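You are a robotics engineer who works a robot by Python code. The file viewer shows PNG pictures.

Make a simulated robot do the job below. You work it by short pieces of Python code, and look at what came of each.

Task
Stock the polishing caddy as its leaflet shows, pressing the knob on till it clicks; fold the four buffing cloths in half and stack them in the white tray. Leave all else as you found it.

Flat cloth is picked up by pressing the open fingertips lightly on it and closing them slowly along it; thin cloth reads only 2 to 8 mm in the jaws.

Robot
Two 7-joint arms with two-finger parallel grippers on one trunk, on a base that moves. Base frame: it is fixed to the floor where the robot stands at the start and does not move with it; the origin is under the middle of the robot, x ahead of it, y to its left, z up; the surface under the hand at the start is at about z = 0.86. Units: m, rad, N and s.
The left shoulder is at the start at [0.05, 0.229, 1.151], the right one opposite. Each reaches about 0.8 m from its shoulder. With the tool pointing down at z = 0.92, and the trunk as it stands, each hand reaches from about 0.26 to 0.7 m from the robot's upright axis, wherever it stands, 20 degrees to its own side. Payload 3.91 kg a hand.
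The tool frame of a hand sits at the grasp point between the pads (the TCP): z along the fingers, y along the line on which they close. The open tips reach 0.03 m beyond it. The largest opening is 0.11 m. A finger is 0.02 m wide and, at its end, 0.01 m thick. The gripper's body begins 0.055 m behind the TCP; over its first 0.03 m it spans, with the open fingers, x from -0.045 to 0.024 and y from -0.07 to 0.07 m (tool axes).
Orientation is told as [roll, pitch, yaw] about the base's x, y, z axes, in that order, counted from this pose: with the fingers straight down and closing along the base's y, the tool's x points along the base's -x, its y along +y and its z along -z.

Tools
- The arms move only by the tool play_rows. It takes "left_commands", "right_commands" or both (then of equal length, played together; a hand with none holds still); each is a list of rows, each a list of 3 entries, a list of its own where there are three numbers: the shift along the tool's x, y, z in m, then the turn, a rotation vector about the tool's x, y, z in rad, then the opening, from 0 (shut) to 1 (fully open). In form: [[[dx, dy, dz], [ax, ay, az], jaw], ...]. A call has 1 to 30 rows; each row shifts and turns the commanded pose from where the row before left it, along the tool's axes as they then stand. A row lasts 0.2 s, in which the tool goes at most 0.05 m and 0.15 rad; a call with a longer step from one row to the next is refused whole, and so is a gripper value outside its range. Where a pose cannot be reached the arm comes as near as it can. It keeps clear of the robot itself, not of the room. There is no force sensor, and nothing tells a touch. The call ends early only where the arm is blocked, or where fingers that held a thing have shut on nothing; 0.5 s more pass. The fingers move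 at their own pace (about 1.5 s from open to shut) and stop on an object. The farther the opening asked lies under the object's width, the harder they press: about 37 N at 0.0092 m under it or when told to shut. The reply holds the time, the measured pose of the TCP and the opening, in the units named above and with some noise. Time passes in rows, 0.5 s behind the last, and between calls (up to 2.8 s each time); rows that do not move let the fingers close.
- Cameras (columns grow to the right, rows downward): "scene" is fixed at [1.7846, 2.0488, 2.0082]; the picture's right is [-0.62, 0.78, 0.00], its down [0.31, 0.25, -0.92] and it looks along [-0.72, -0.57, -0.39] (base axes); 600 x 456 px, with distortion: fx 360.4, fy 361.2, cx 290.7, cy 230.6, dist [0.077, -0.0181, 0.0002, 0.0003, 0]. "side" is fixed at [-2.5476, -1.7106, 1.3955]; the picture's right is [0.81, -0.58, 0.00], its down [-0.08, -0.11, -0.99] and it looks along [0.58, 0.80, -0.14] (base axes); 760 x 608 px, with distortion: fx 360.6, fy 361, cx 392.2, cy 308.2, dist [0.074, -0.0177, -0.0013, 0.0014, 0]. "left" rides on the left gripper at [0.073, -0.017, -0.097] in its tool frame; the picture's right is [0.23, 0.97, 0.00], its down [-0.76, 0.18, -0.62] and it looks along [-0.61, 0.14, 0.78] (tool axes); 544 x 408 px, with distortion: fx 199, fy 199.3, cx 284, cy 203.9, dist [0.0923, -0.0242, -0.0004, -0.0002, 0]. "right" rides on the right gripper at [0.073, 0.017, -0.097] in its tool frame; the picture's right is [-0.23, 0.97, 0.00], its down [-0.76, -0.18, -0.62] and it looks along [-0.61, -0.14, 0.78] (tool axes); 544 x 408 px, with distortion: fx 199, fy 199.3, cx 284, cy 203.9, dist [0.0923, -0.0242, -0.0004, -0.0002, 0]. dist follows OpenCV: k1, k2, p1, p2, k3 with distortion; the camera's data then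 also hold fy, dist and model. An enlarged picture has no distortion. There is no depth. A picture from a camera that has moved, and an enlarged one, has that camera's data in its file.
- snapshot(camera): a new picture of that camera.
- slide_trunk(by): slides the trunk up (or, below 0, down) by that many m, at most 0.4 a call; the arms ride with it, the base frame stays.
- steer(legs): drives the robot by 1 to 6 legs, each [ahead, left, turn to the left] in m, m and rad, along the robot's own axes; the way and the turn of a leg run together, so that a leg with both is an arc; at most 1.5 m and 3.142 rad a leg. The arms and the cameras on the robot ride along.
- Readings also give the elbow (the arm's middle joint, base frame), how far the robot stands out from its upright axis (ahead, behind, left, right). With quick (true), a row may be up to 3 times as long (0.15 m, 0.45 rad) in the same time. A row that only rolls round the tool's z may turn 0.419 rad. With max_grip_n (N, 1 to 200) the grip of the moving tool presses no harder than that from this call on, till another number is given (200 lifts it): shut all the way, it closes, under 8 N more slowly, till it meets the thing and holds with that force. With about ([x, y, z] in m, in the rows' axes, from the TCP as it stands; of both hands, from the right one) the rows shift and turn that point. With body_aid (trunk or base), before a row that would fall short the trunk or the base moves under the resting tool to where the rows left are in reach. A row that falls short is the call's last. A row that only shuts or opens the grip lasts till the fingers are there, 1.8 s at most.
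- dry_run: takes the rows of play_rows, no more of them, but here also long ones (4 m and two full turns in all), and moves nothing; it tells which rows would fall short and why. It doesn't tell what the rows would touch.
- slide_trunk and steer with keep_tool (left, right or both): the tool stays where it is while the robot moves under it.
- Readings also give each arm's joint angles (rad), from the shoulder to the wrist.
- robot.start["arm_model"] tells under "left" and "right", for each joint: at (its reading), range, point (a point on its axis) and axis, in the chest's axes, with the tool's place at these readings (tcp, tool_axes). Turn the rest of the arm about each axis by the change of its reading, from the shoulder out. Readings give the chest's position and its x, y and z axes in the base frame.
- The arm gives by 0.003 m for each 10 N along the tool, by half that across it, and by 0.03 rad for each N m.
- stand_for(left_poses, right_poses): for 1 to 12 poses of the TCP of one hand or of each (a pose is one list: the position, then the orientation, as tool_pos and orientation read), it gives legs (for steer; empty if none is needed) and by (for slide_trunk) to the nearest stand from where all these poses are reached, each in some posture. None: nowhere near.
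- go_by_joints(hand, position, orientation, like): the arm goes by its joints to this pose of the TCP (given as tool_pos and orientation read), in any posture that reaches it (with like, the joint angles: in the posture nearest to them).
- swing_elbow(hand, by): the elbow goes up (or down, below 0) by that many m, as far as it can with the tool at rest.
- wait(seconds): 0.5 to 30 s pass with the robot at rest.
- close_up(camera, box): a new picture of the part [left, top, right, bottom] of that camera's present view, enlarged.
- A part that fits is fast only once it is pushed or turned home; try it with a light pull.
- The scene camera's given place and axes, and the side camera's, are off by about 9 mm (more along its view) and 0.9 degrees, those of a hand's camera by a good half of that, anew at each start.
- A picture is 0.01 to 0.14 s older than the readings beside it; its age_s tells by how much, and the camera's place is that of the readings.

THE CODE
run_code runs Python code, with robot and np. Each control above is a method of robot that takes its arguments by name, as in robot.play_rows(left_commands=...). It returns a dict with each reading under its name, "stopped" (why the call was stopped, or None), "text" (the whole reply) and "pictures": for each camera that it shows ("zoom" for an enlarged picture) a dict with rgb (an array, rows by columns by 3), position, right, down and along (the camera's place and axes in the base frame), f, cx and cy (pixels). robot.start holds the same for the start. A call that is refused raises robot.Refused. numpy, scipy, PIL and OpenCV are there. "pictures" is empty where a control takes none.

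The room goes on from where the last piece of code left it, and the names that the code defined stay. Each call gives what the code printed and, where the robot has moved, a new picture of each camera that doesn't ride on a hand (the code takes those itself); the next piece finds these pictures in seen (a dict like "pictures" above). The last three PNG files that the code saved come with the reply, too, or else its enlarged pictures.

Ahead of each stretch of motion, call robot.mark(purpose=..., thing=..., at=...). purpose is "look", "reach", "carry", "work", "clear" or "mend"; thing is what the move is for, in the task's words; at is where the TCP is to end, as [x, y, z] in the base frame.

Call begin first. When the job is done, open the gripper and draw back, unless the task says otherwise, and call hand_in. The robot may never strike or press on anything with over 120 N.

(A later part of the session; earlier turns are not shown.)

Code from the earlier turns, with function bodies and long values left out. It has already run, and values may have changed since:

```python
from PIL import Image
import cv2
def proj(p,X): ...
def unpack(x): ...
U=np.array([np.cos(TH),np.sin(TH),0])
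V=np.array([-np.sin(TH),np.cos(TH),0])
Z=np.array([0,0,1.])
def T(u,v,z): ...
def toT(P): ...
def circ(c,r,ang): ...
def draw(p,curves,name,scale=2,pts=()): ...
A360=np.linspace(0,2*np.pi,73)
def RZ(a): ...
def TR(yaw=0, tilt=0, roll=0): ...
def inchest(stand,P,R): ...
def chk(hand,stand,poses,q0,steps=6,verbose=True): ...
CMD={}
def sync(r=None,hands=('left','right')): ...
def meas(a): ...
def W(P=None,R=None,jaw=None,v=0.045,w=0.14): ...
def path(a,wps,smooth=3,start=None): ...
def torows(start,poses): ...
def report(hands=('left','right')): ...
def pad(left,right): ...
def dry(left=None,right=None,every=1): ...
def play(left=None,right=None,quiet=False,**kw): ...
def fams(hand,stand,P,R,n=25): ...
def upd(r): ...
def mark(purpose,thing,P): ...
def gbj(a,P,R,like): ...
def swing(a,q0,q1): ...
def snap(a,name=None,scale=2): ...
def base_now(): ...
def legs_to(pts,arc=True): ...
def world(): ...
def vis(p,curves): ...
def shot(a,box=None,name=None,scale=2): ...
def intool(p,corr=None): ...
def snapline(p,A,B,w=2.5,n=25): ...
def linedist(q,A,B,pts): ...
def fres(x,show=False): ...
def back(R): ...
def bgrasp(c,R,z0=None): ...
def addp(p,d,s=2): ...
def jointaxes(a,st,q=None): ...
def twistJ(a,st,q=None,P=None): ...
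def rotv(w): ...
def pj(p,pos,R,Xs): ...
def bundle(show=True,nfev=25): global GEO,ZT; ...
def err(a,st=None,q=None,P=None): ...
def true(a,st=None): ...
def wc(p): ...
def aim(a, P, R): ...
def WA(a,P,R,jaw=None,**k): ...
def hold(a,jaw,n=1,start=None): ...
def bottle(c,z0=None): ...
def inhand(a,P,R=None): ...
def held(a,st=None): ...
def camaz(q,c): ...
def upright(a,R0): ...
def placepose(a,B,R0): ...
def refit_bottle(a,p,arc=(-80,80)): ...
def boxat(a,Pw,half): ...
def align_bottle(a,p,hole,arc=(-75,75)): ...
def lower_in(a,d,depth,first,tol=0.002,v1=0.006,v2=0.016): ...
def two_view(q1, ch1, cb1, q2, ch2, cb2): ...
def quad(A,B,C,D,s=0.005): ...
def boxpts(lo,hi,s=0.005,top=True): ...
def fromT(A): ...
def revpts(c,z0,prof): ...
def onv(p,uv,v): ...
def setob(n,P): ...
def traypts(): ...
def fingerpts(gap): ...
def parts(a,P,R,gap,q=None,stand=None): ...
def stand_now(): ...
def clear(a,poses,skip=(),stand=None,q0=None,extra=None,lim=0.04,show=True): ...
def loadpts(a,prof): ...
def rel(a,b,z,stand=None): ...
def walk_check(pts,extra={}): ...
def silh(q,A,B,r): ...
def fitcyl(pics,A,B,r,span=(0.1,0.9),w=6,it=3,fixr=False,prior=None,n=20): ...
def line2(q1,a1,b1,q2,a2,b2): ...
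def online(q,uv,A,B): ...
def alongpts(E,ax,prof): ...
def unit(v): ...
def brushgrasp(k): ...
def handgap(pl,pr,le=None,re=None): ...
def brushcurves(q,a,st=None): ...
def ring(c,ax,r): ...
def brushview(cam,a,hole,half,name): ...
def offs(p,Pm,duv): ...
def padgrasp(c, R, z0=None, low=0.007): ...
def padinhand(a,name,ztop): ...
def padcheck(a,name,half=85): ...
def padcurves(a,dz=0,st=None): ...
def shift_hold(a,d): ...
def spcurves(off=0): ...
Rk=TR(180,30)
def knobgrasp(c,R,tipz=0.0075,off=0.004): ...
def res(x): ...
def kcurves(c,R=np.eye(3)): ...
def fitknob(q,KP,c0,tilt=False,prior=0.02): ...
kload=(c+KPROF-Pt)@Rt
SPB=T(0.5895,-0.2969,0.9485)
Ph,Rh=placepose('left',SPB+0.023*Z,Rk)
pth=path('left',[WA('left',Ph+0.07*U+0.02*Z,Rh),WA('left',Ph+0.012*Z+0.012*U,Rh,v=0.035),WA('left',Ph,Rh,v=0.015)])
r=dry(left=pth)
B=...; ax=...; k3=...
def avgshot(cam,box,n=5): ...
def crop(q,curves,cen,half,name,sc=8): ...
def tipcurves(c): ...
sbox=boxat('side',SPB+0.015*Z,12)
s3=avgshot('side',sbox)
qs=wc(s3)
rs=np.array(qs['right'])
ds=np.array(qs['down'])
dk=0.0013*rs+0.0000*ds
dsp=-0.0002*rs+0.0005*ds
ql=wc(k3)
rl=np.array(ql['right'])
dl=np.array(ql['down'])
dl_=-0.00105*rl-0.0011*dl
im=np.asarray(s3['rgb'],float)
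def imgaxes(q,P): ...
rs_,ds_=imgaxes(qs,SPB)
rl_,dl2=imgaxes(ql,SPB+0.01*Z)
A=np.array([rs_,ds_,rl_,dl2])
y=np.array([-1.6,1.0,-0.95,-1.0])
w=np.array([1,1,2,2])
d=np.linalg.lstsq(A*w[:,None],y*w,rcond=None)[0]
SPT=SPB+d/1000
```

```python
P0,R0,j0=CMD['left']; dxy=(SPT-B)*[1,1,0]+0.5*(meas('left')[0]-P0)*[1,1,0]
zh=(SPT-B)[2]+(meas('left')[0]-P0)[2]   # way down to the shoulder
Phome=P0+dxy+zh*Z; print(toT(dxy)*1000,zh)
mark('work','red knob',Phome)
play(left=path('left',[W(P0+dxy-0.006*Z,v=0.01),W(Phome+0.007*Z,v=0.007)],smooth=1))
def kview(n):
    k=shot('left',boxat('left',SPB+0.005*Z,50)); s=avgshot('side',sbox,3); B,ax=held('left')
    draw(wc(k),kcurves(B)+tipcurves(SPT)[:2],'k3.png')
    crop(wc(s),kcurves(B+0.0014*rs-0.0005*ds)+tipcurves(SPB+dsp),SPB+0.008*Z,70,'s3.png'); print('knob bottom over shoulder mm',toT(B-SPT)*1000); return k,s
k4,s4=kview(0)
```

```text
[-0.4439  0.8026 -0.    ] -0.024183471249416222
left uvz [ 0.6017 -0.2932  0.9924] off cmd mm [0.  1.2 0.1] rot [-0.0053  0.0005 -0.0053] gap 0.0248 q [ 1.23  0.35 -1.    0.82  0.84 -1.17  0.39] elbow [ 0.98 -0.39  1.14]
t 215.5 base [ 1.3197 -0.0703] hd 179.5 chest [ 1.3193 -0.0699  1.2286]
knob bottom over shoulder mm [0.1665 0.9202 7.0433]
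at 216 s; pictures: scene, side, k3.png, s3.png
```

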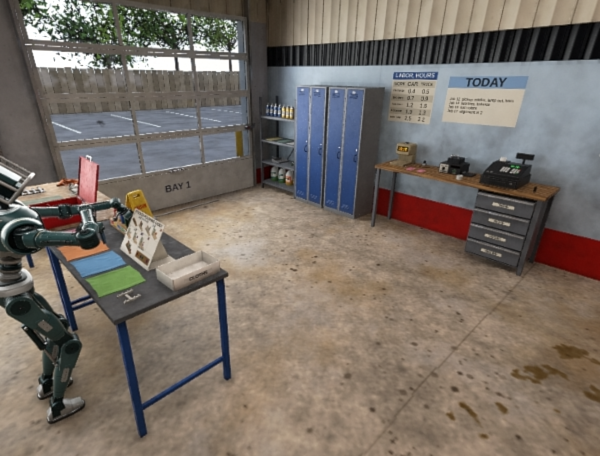

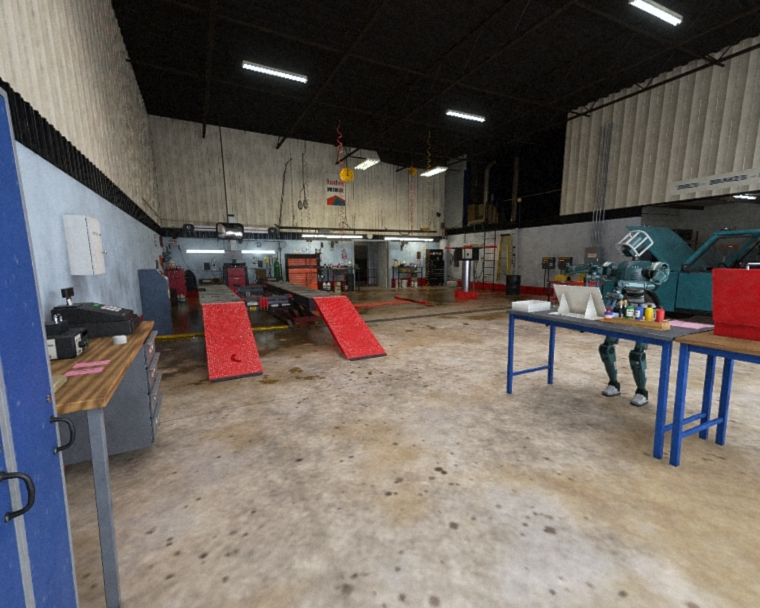

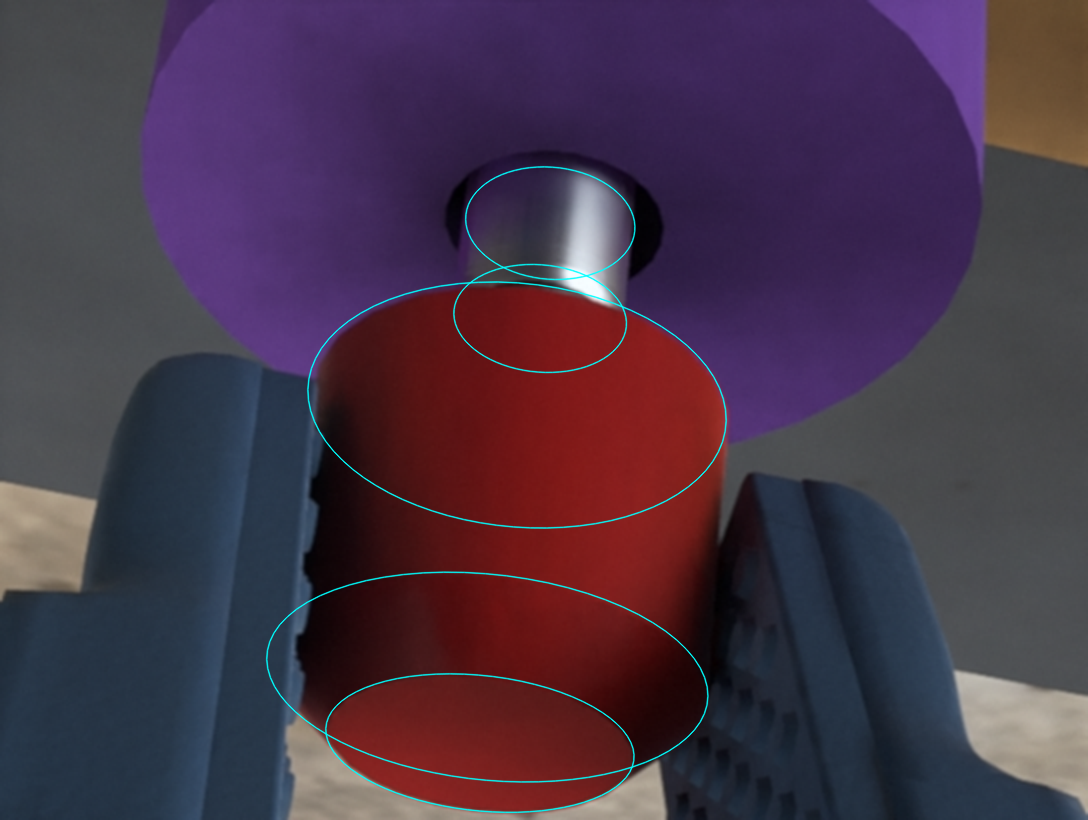

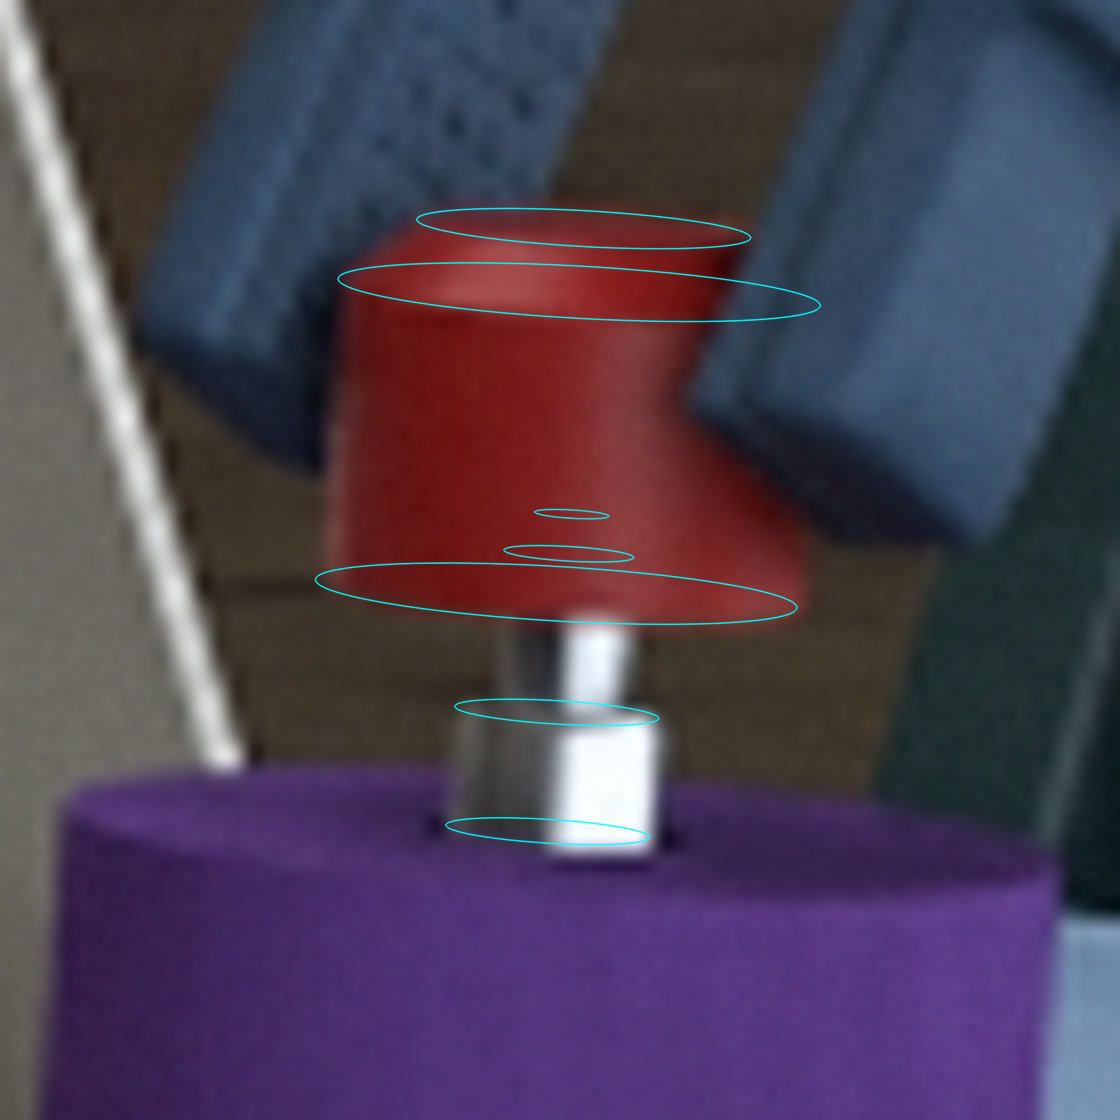

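```python
Phome=Phome-0.0004*V
play(left=path('left',[W(Phome,v=0.005),W(Phome-0.007*Z-0.001*U,v=0.003)],smooth=1))
k5,s5=kview(0)
```

```text
left uvz [ 0.6013 -0.2934  0.9865] off cmd mm [0.7 1.4 8.2] rot [-0.0045  0.0096 -0.0058] gap 0.0248 q [ 1.22  0.34 -1.    0.81  0.84 -1.14  0.39] elbow [ 0.98 -0.38  1.14]
t 216.6 base [ 1.3197 -0.0703] hd 179.5 chest [ 1.321  -0.0696  1.229 ]
knob bottom over shoulder mm [-0.4489  0.7263  1.2171]
at 217 s; pictures: scene, side, k3.png, s3.png
```

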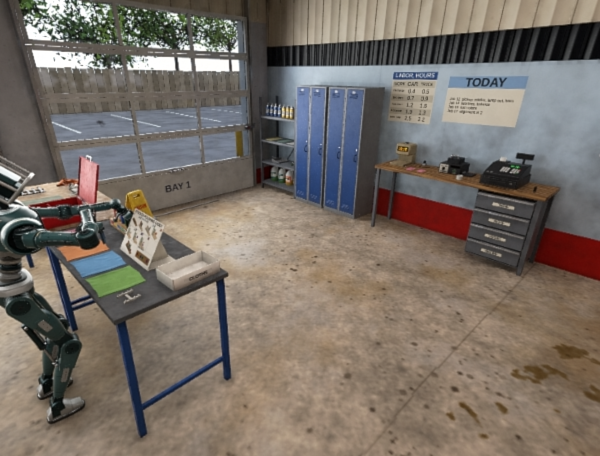

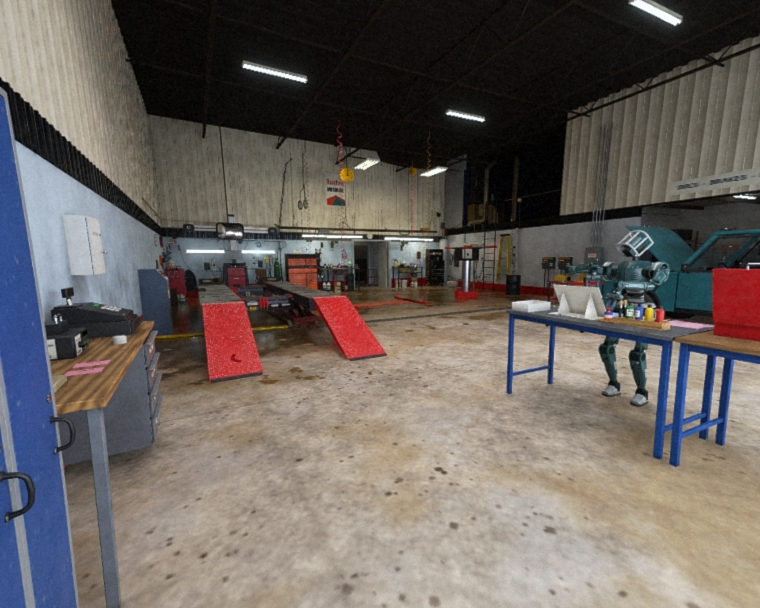

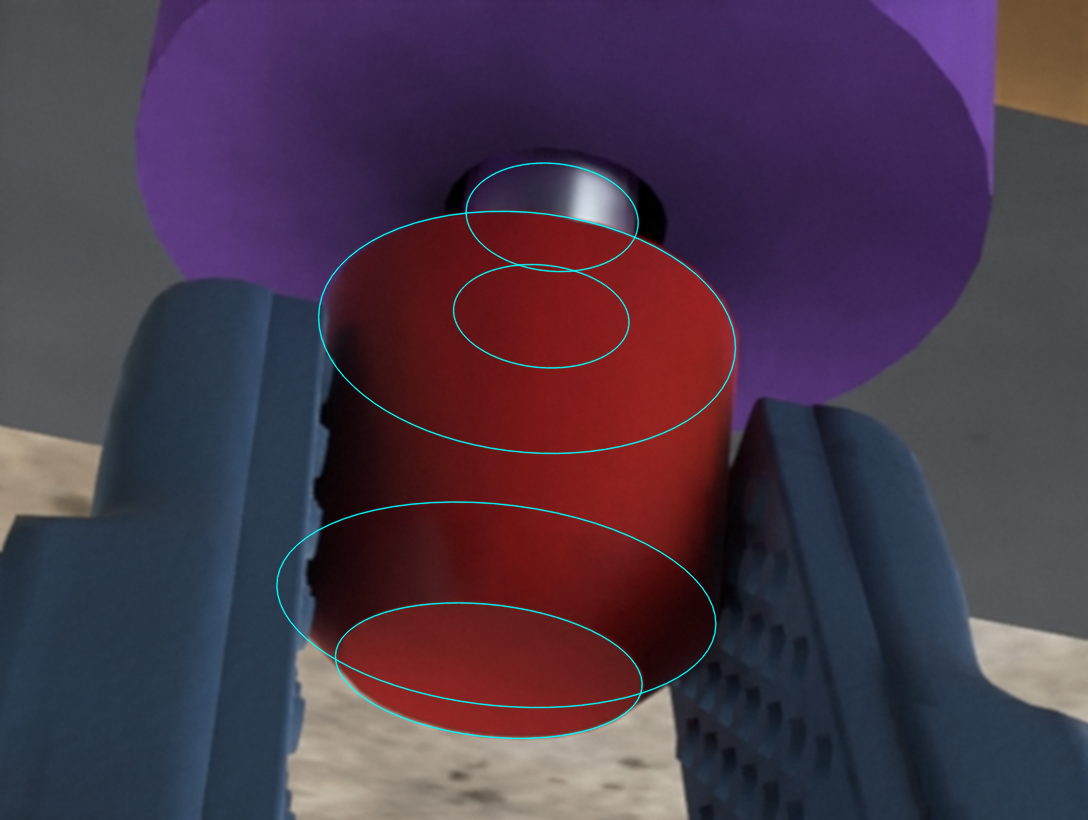

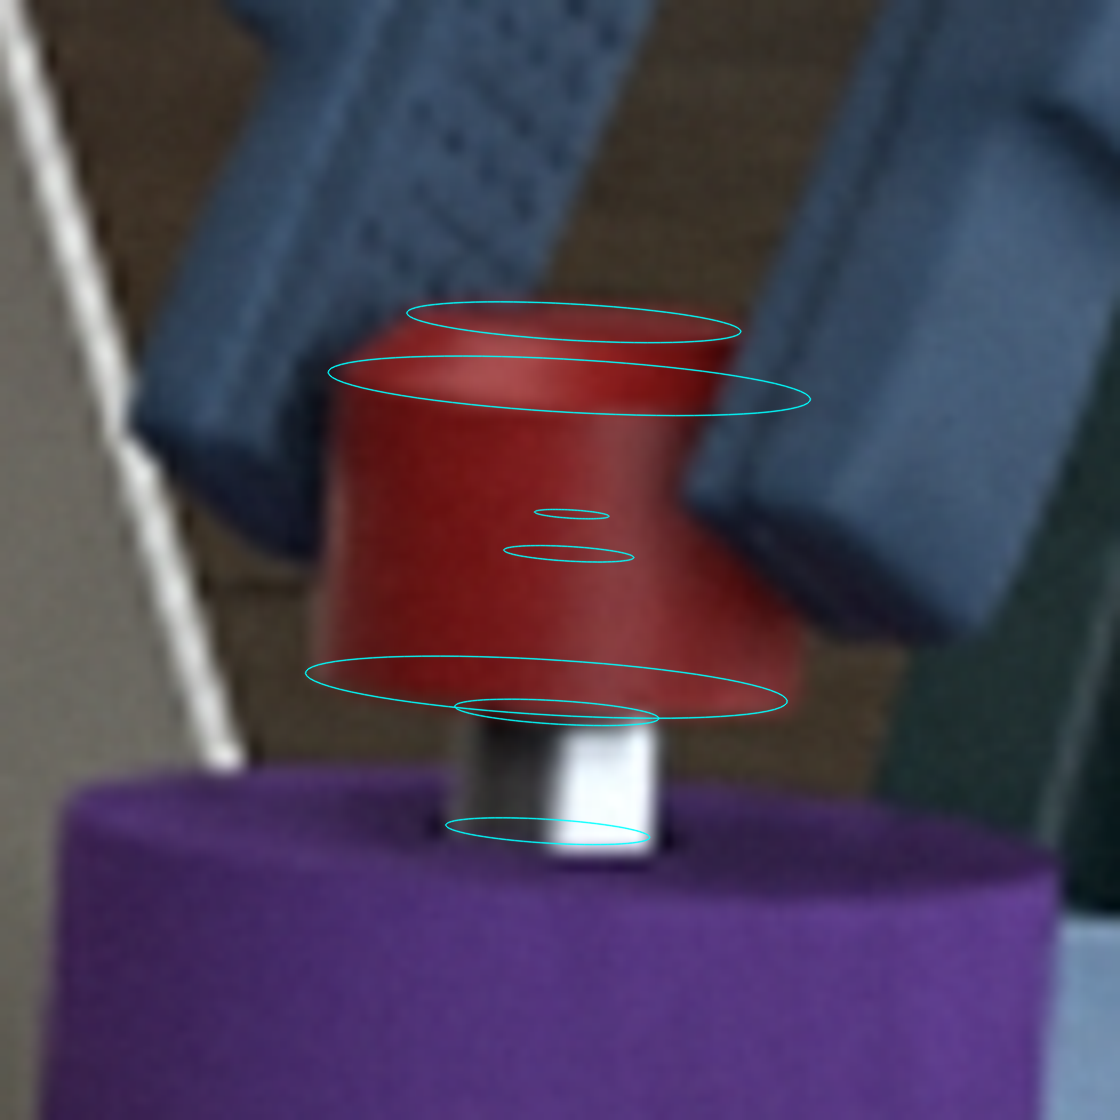

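```python
play(left=path('left',[W(Phome-0.011*Z-0.0016*U,v=0.002)],smooth=1))
k6,s6=kview(0); print(r['text'][:50])
```

```text
left uvz [ 0.6012 -0.2934  0.9864] off cmd mm [ 1.2  1.4 12.1] rot [-0.0054  0.0125 -0.0052] gap 0.0248 q [ 1.22  0.34 -1.    0.8   0.84 -1.14  0.39] elbow [ 0.98 -0.38  1.14]
t 217.3 base [ 1.3197 -0.0704] hd 179.5 chest [ 1.3221 -0.0693  1.2288]
knob bottom over shoulder mm [-0.6392  0.6812  1.1675]
every row is in reach
at 217 s; pictures: scene, side, k3.png, s3.png
```

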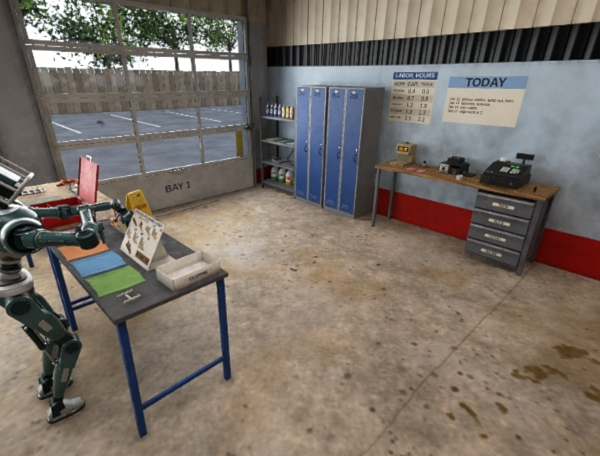

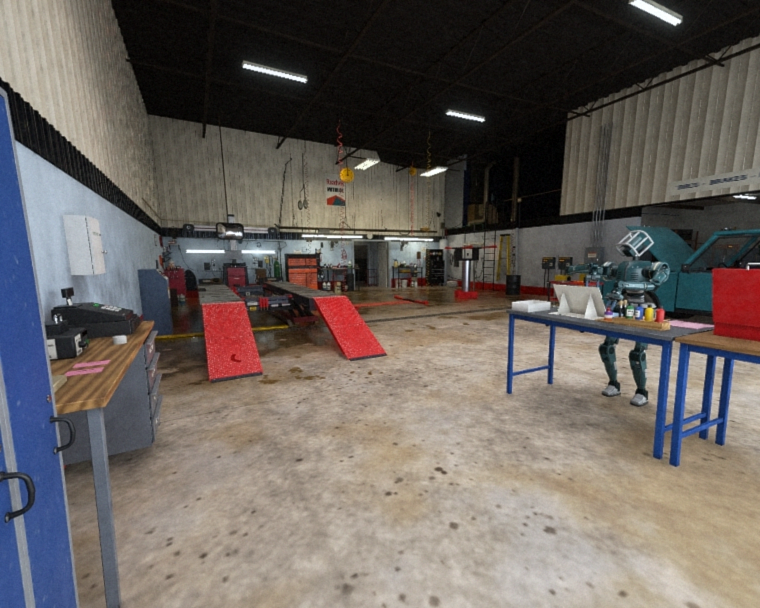

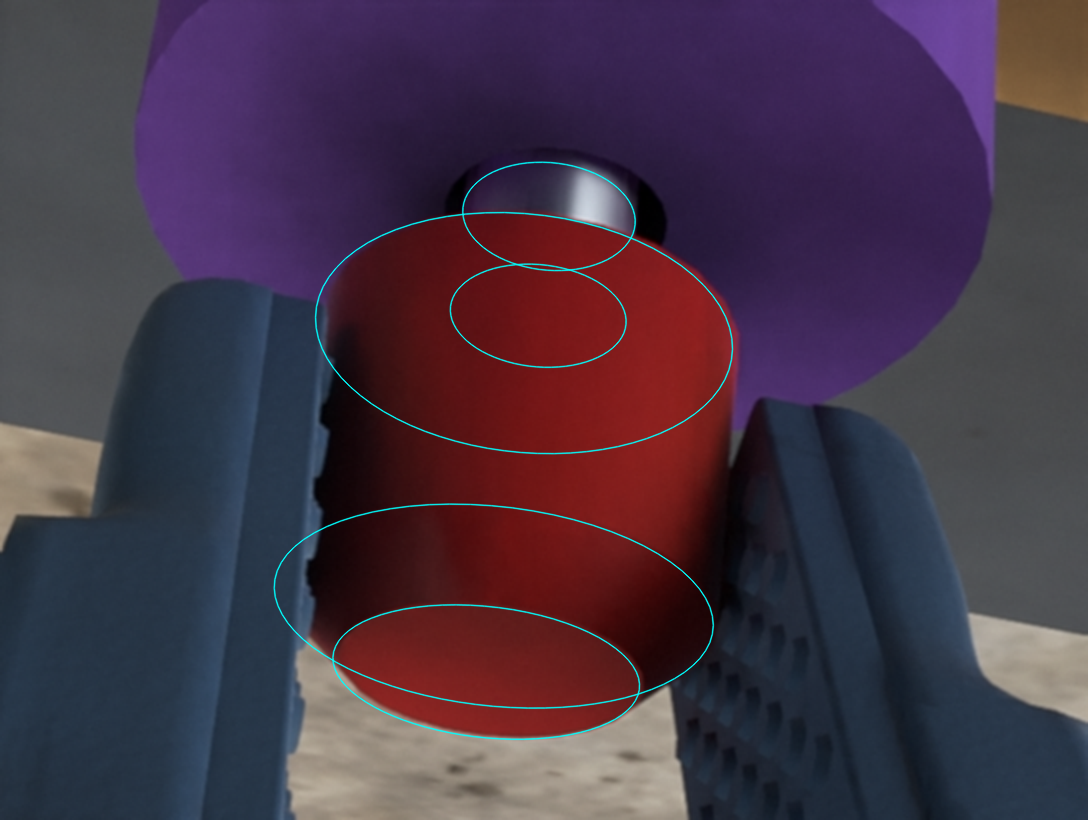

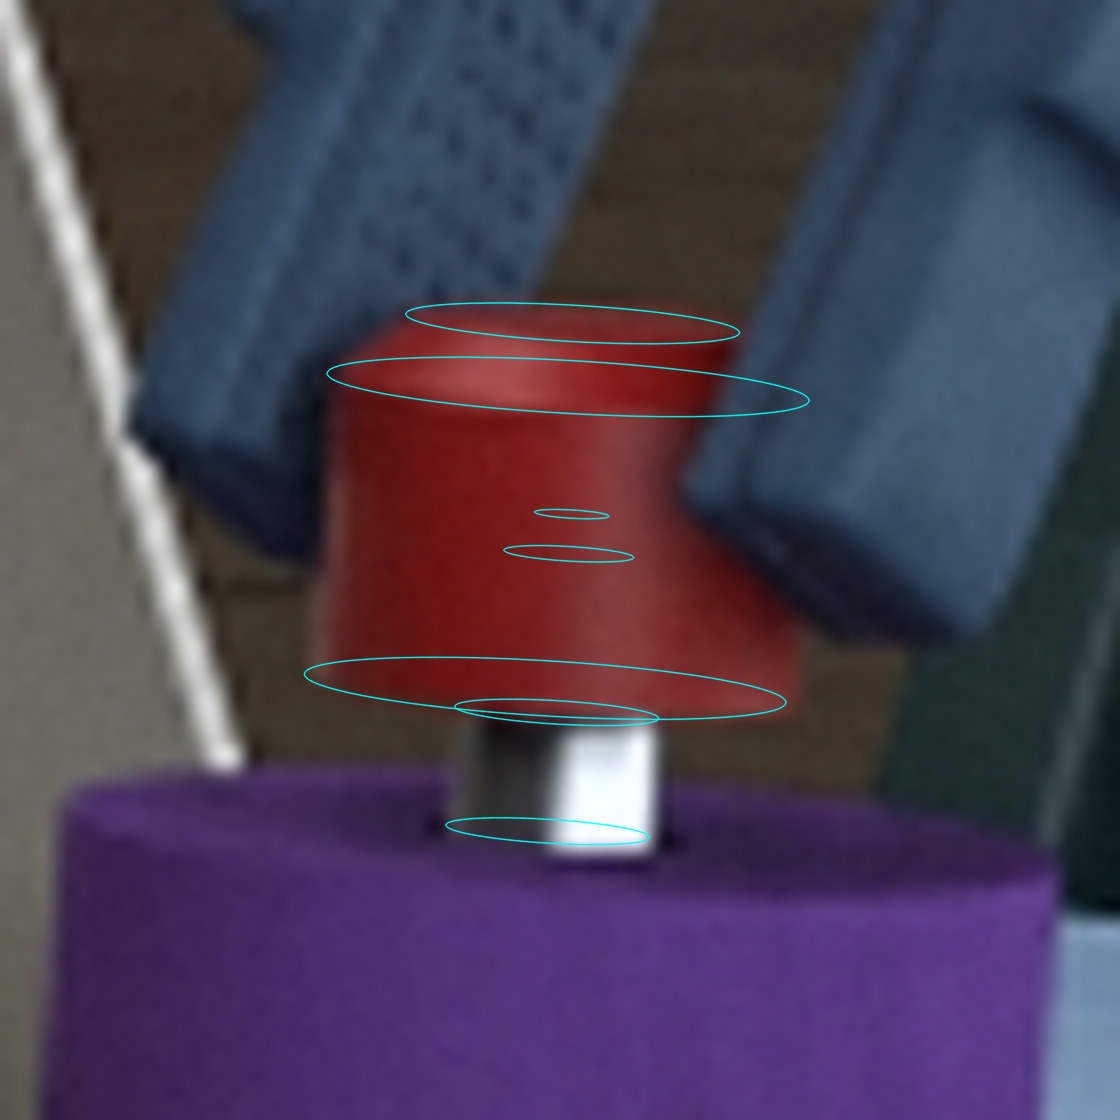

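```python
zseat=meas('left')[0][2]
Ppull=Phome.copy(); Ppull[2]=zseat+0.0027; Ppull+=0.0004*V
play(left=path('left',[W(Ppull,v=0.005)],smooth=1))
k7,s7=kview(0)
```

```text
left uvz [ 0.6016 -0.2933  0.9887] off cmd mm [-0.1  1.1 -0.4] rot [-0.0062  0.0005 -0.0048] gap 0.0248 q [ 1.22  0.34 -0.99  0.82  0.84 -1.16  0.39] elbow [ 0.98 -0.38  1.14]
t 218.5 base [ 1.3197 -0.0703] hd 179.5 chest [ 1.3193 -0.0699  1.2286]
knob bottom over shoulder mm [0.1208 0.7788 3.3201]
at 218 s; pictures: scene, side, k3.png, s3.png
```

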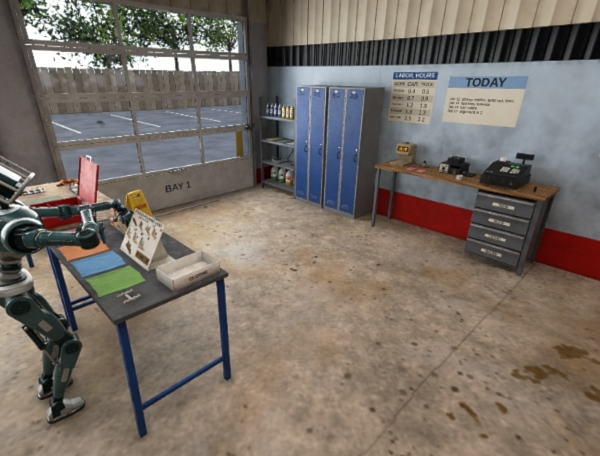

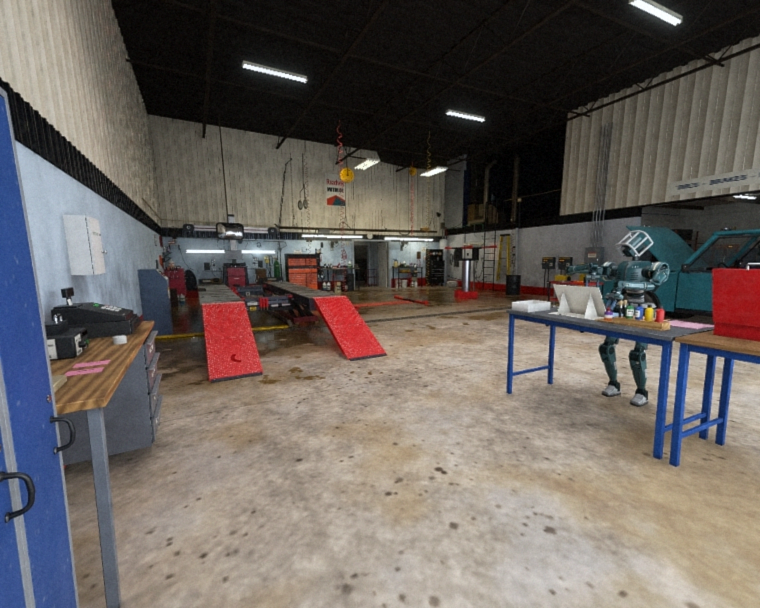

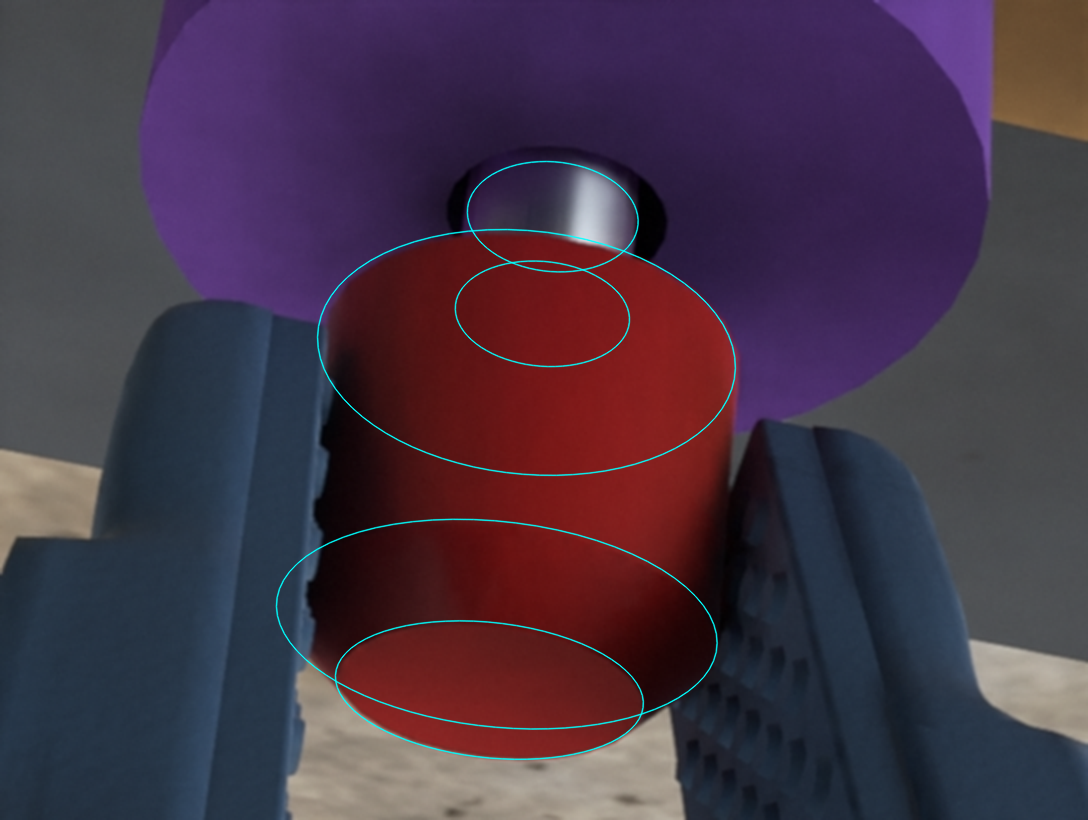

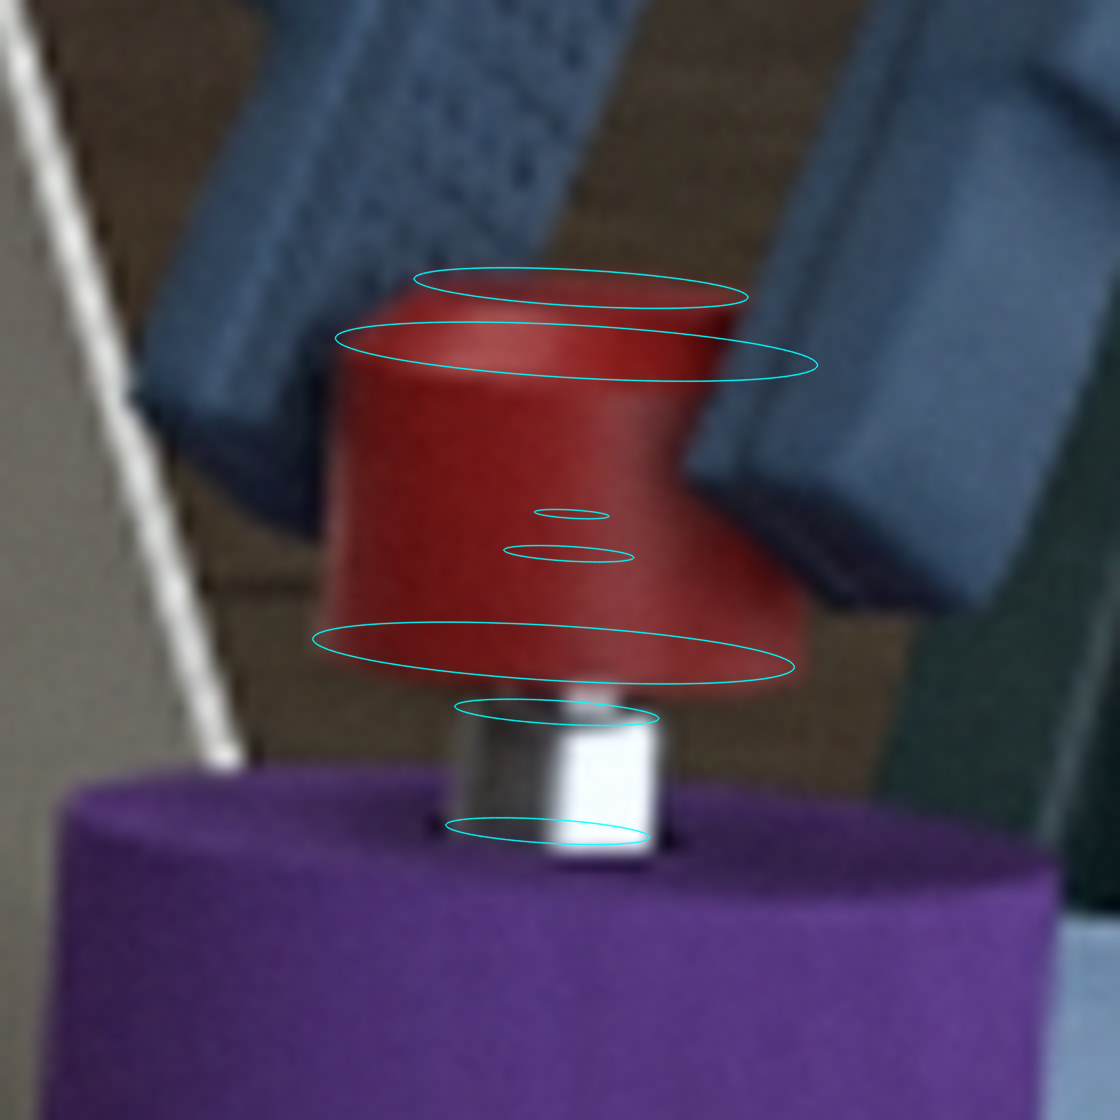

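```python
mark('mend','red knob',Ppull+0.020*Z)
play(left=path('left',[W(Ppull+0.004*Z,v=0.004)],smooth=1))
lag=(meas('left')[0]-CMD['left'][0])[2]; print('lag',lag)
s8=avgshot('side',sbox,2)
B,ax=held('left'); 
def padtop(s):
    q=wc(s); uv=proj(q,SPB+[0,0,-0.03]+0.018*rs)[0]; im=np.asarray(s['rgb'],float)
    col=im[int(uv[1])-10:int(uv[1])+10,int(uv[0])-3:int(uv[0])+4,1].mean(1); g=np.gradient(col); i=np.argmax(np.abs(g)); wv=np.abs(g[max(i-2,0):i+3]); return (np.arange(max(i-2,0),max(i-2,0)+len(wv))*wv).sum()/wv.sum()
print(padtop(s6),padtop(s7),padtop(s8))
if lag>-0.001 and abs(padtop(s8)-padtop(s6))<1.0:
    play(left=path('left',[W(Ppull+0.020*Z,v=0.012)],smooth=1))
k8,s8=kview(0)
```

```text
left uvz [ 0.6014 -0.2939  0.9926] off cmd mm [-0.3  0.5 -0.5] rot [-0.0062  0.0005 -0.0048] gap 0.0248 q [ 1.23  0.35 -0.99  0.82  0.84 -1.17  0.39] elbow [ 0.98 -0.39  1.14]
t 219.1 base [ 1.3197 -0.0703] hd 179.5 chest [ 1.3193 -0.0699  1.2287]
lag -0.000500000000000056
18.404411764705884 18.416356877323423 18.452107279693486
left uvz [ 0.602  -0.2932  1.0091] off cmd mm [0.3 1.2 0. ] rot [-0.0062  0.0005 -0.0048] gap 0.0248 q [ 1.26  0.36 -1.02  0.84  0.87 -1.19  0.4 ] elbow [ 0.98 -0.39  1.15]
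t 219.9 base [ 1.3197 -0.0703] hd 179.5 chest [ 1.3192 -0.0698  1.2294]
knob bottom over shoulder mm [ 0.3232  0.7763 23.8041]
at 220 s; pictures: scene, side, k3.png, s3.png
```

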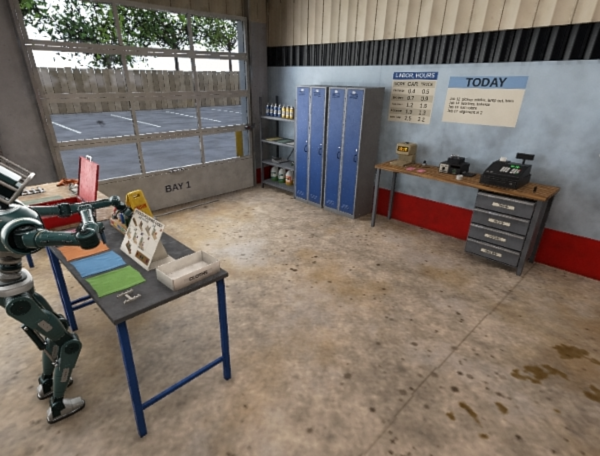

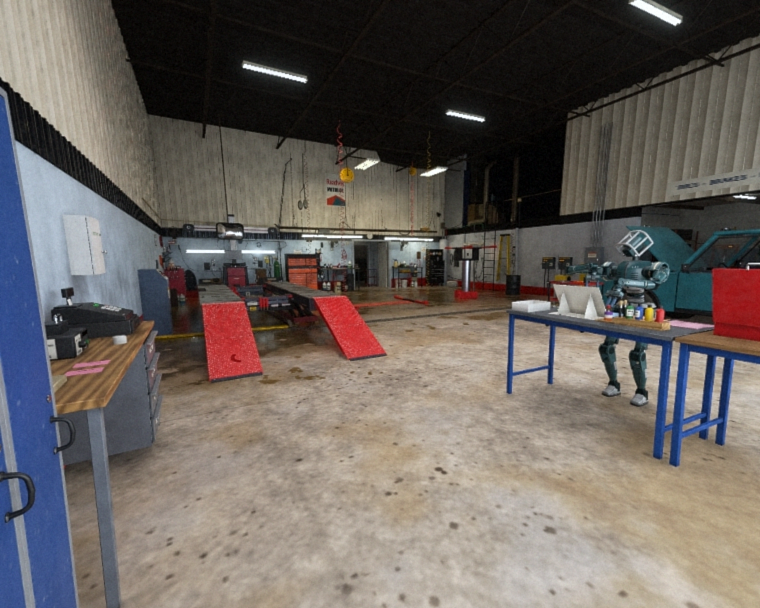

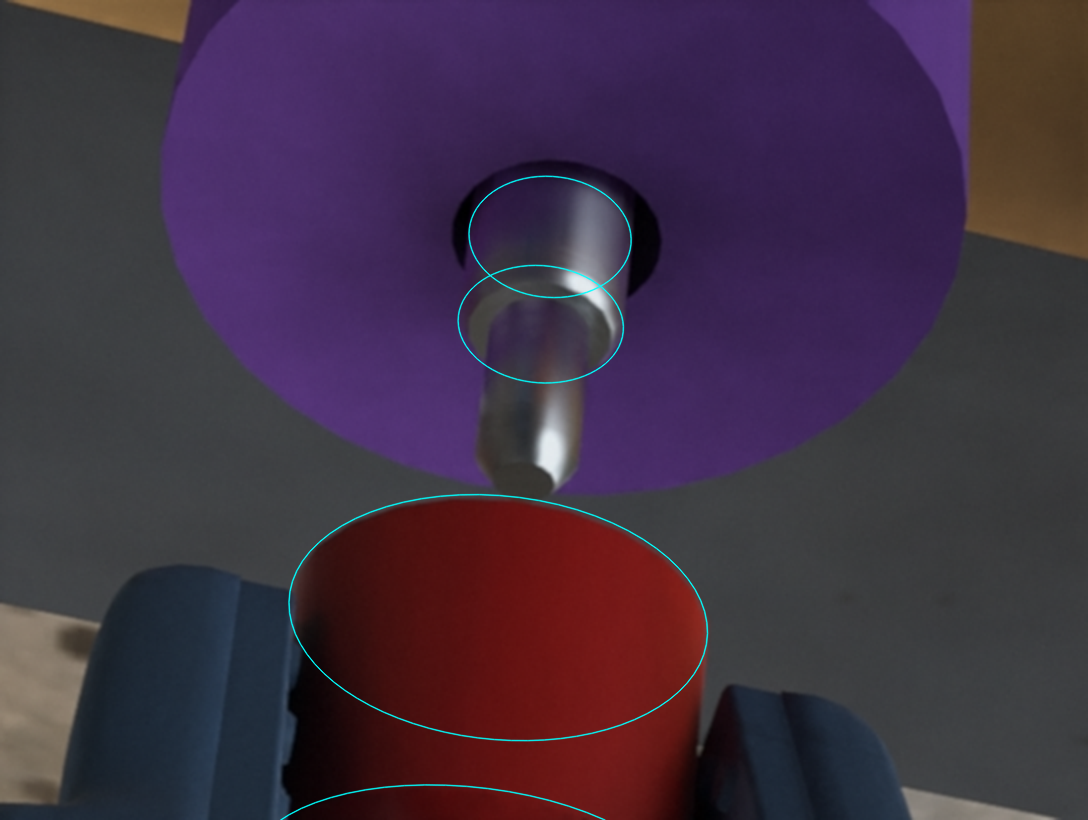

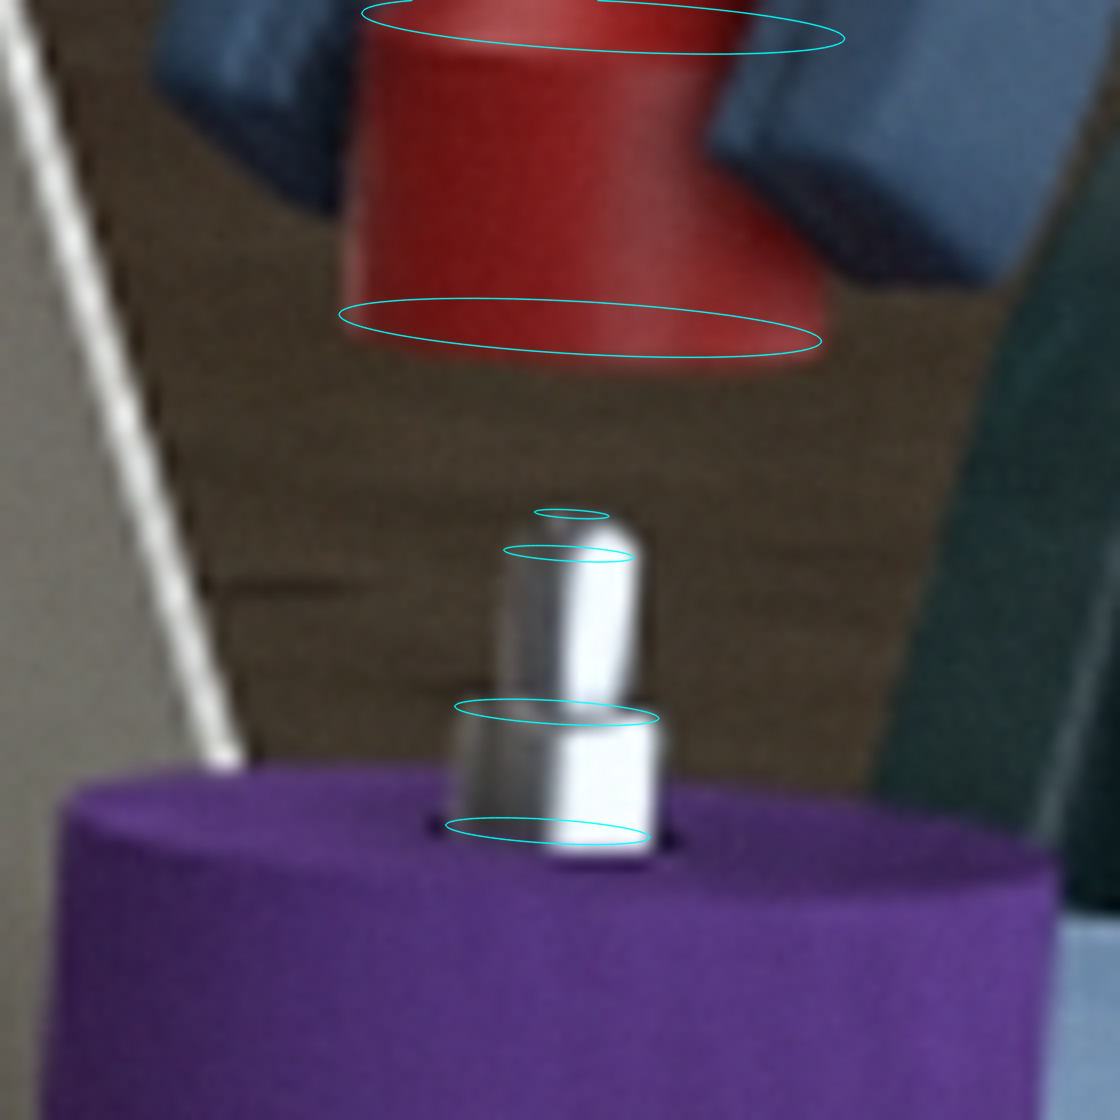

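```python
mark('work','red knob',Phome)
play(left=path('left',[W(Phome+0.012*Z,v=0.012),W(Phome,v=0.006),W(Phome-0.011*Z-0.0016*U,v=0.004)],smooth=1))
zseat2=meas('left')[0][2]; s9=avgshot('side',sbox,3); B9,_=held('left'); print('seat',zseat,zseat2)
crop(wc(s9),kcurves(B9+0.0014*rs-0.0005*ds)+tipcurves(SPB+dsp),SPB+0.008*Z,70,'s9.png')
Ppull=Phome.copy(); Ppull[2]=zseat2+0.0027; Ppull+=0.0004*V
play(left=path('left',[W(Ppull,v=0.005)],smooth=1))
k10,s10=kview(0); print(padtop(s9),padtop(s10))
```

```text
left uvz [ 0.6014 -0.2937  0.9864] off cmd mm [ 1.3  1.1 12.1] rot [-0.0062  0.0125 -0.0037] gap 0.0248 q [ 1.22  0.34 -1.02  0.8   0.85 -1.13  0.39] elbow [ 0.98 -0.38  1.14]
t 221.5 base [ 1.3198 -0.0703] hd 179.5 chest [ 1.3218 -0.0693  1.2297]
seat 0.9864 0.9864
left uvz [ 0.6017 -0.2938  0.9855] off cmd mm [ 0.   0.6 -3.6] rot [-0.0045 -0.0015 -0.0038] gap 0.0248 q [ 1.23  0.35 -1.01  0.82  0.86 -1.15  0.39] elbow [ 0.98 -0.39  1.14]
t 222.5 base [ 1.3196 -0.0703] hd 179.5 chest [ 1.3189 -0.0701  1.2291]
knob bottom over shoulder mm [0.245  0.3085 0.1256]
18.418309859154927 18.366510538641688
at 223 s; pictures: scene, side, s9.png, k3.png, s3.png
```

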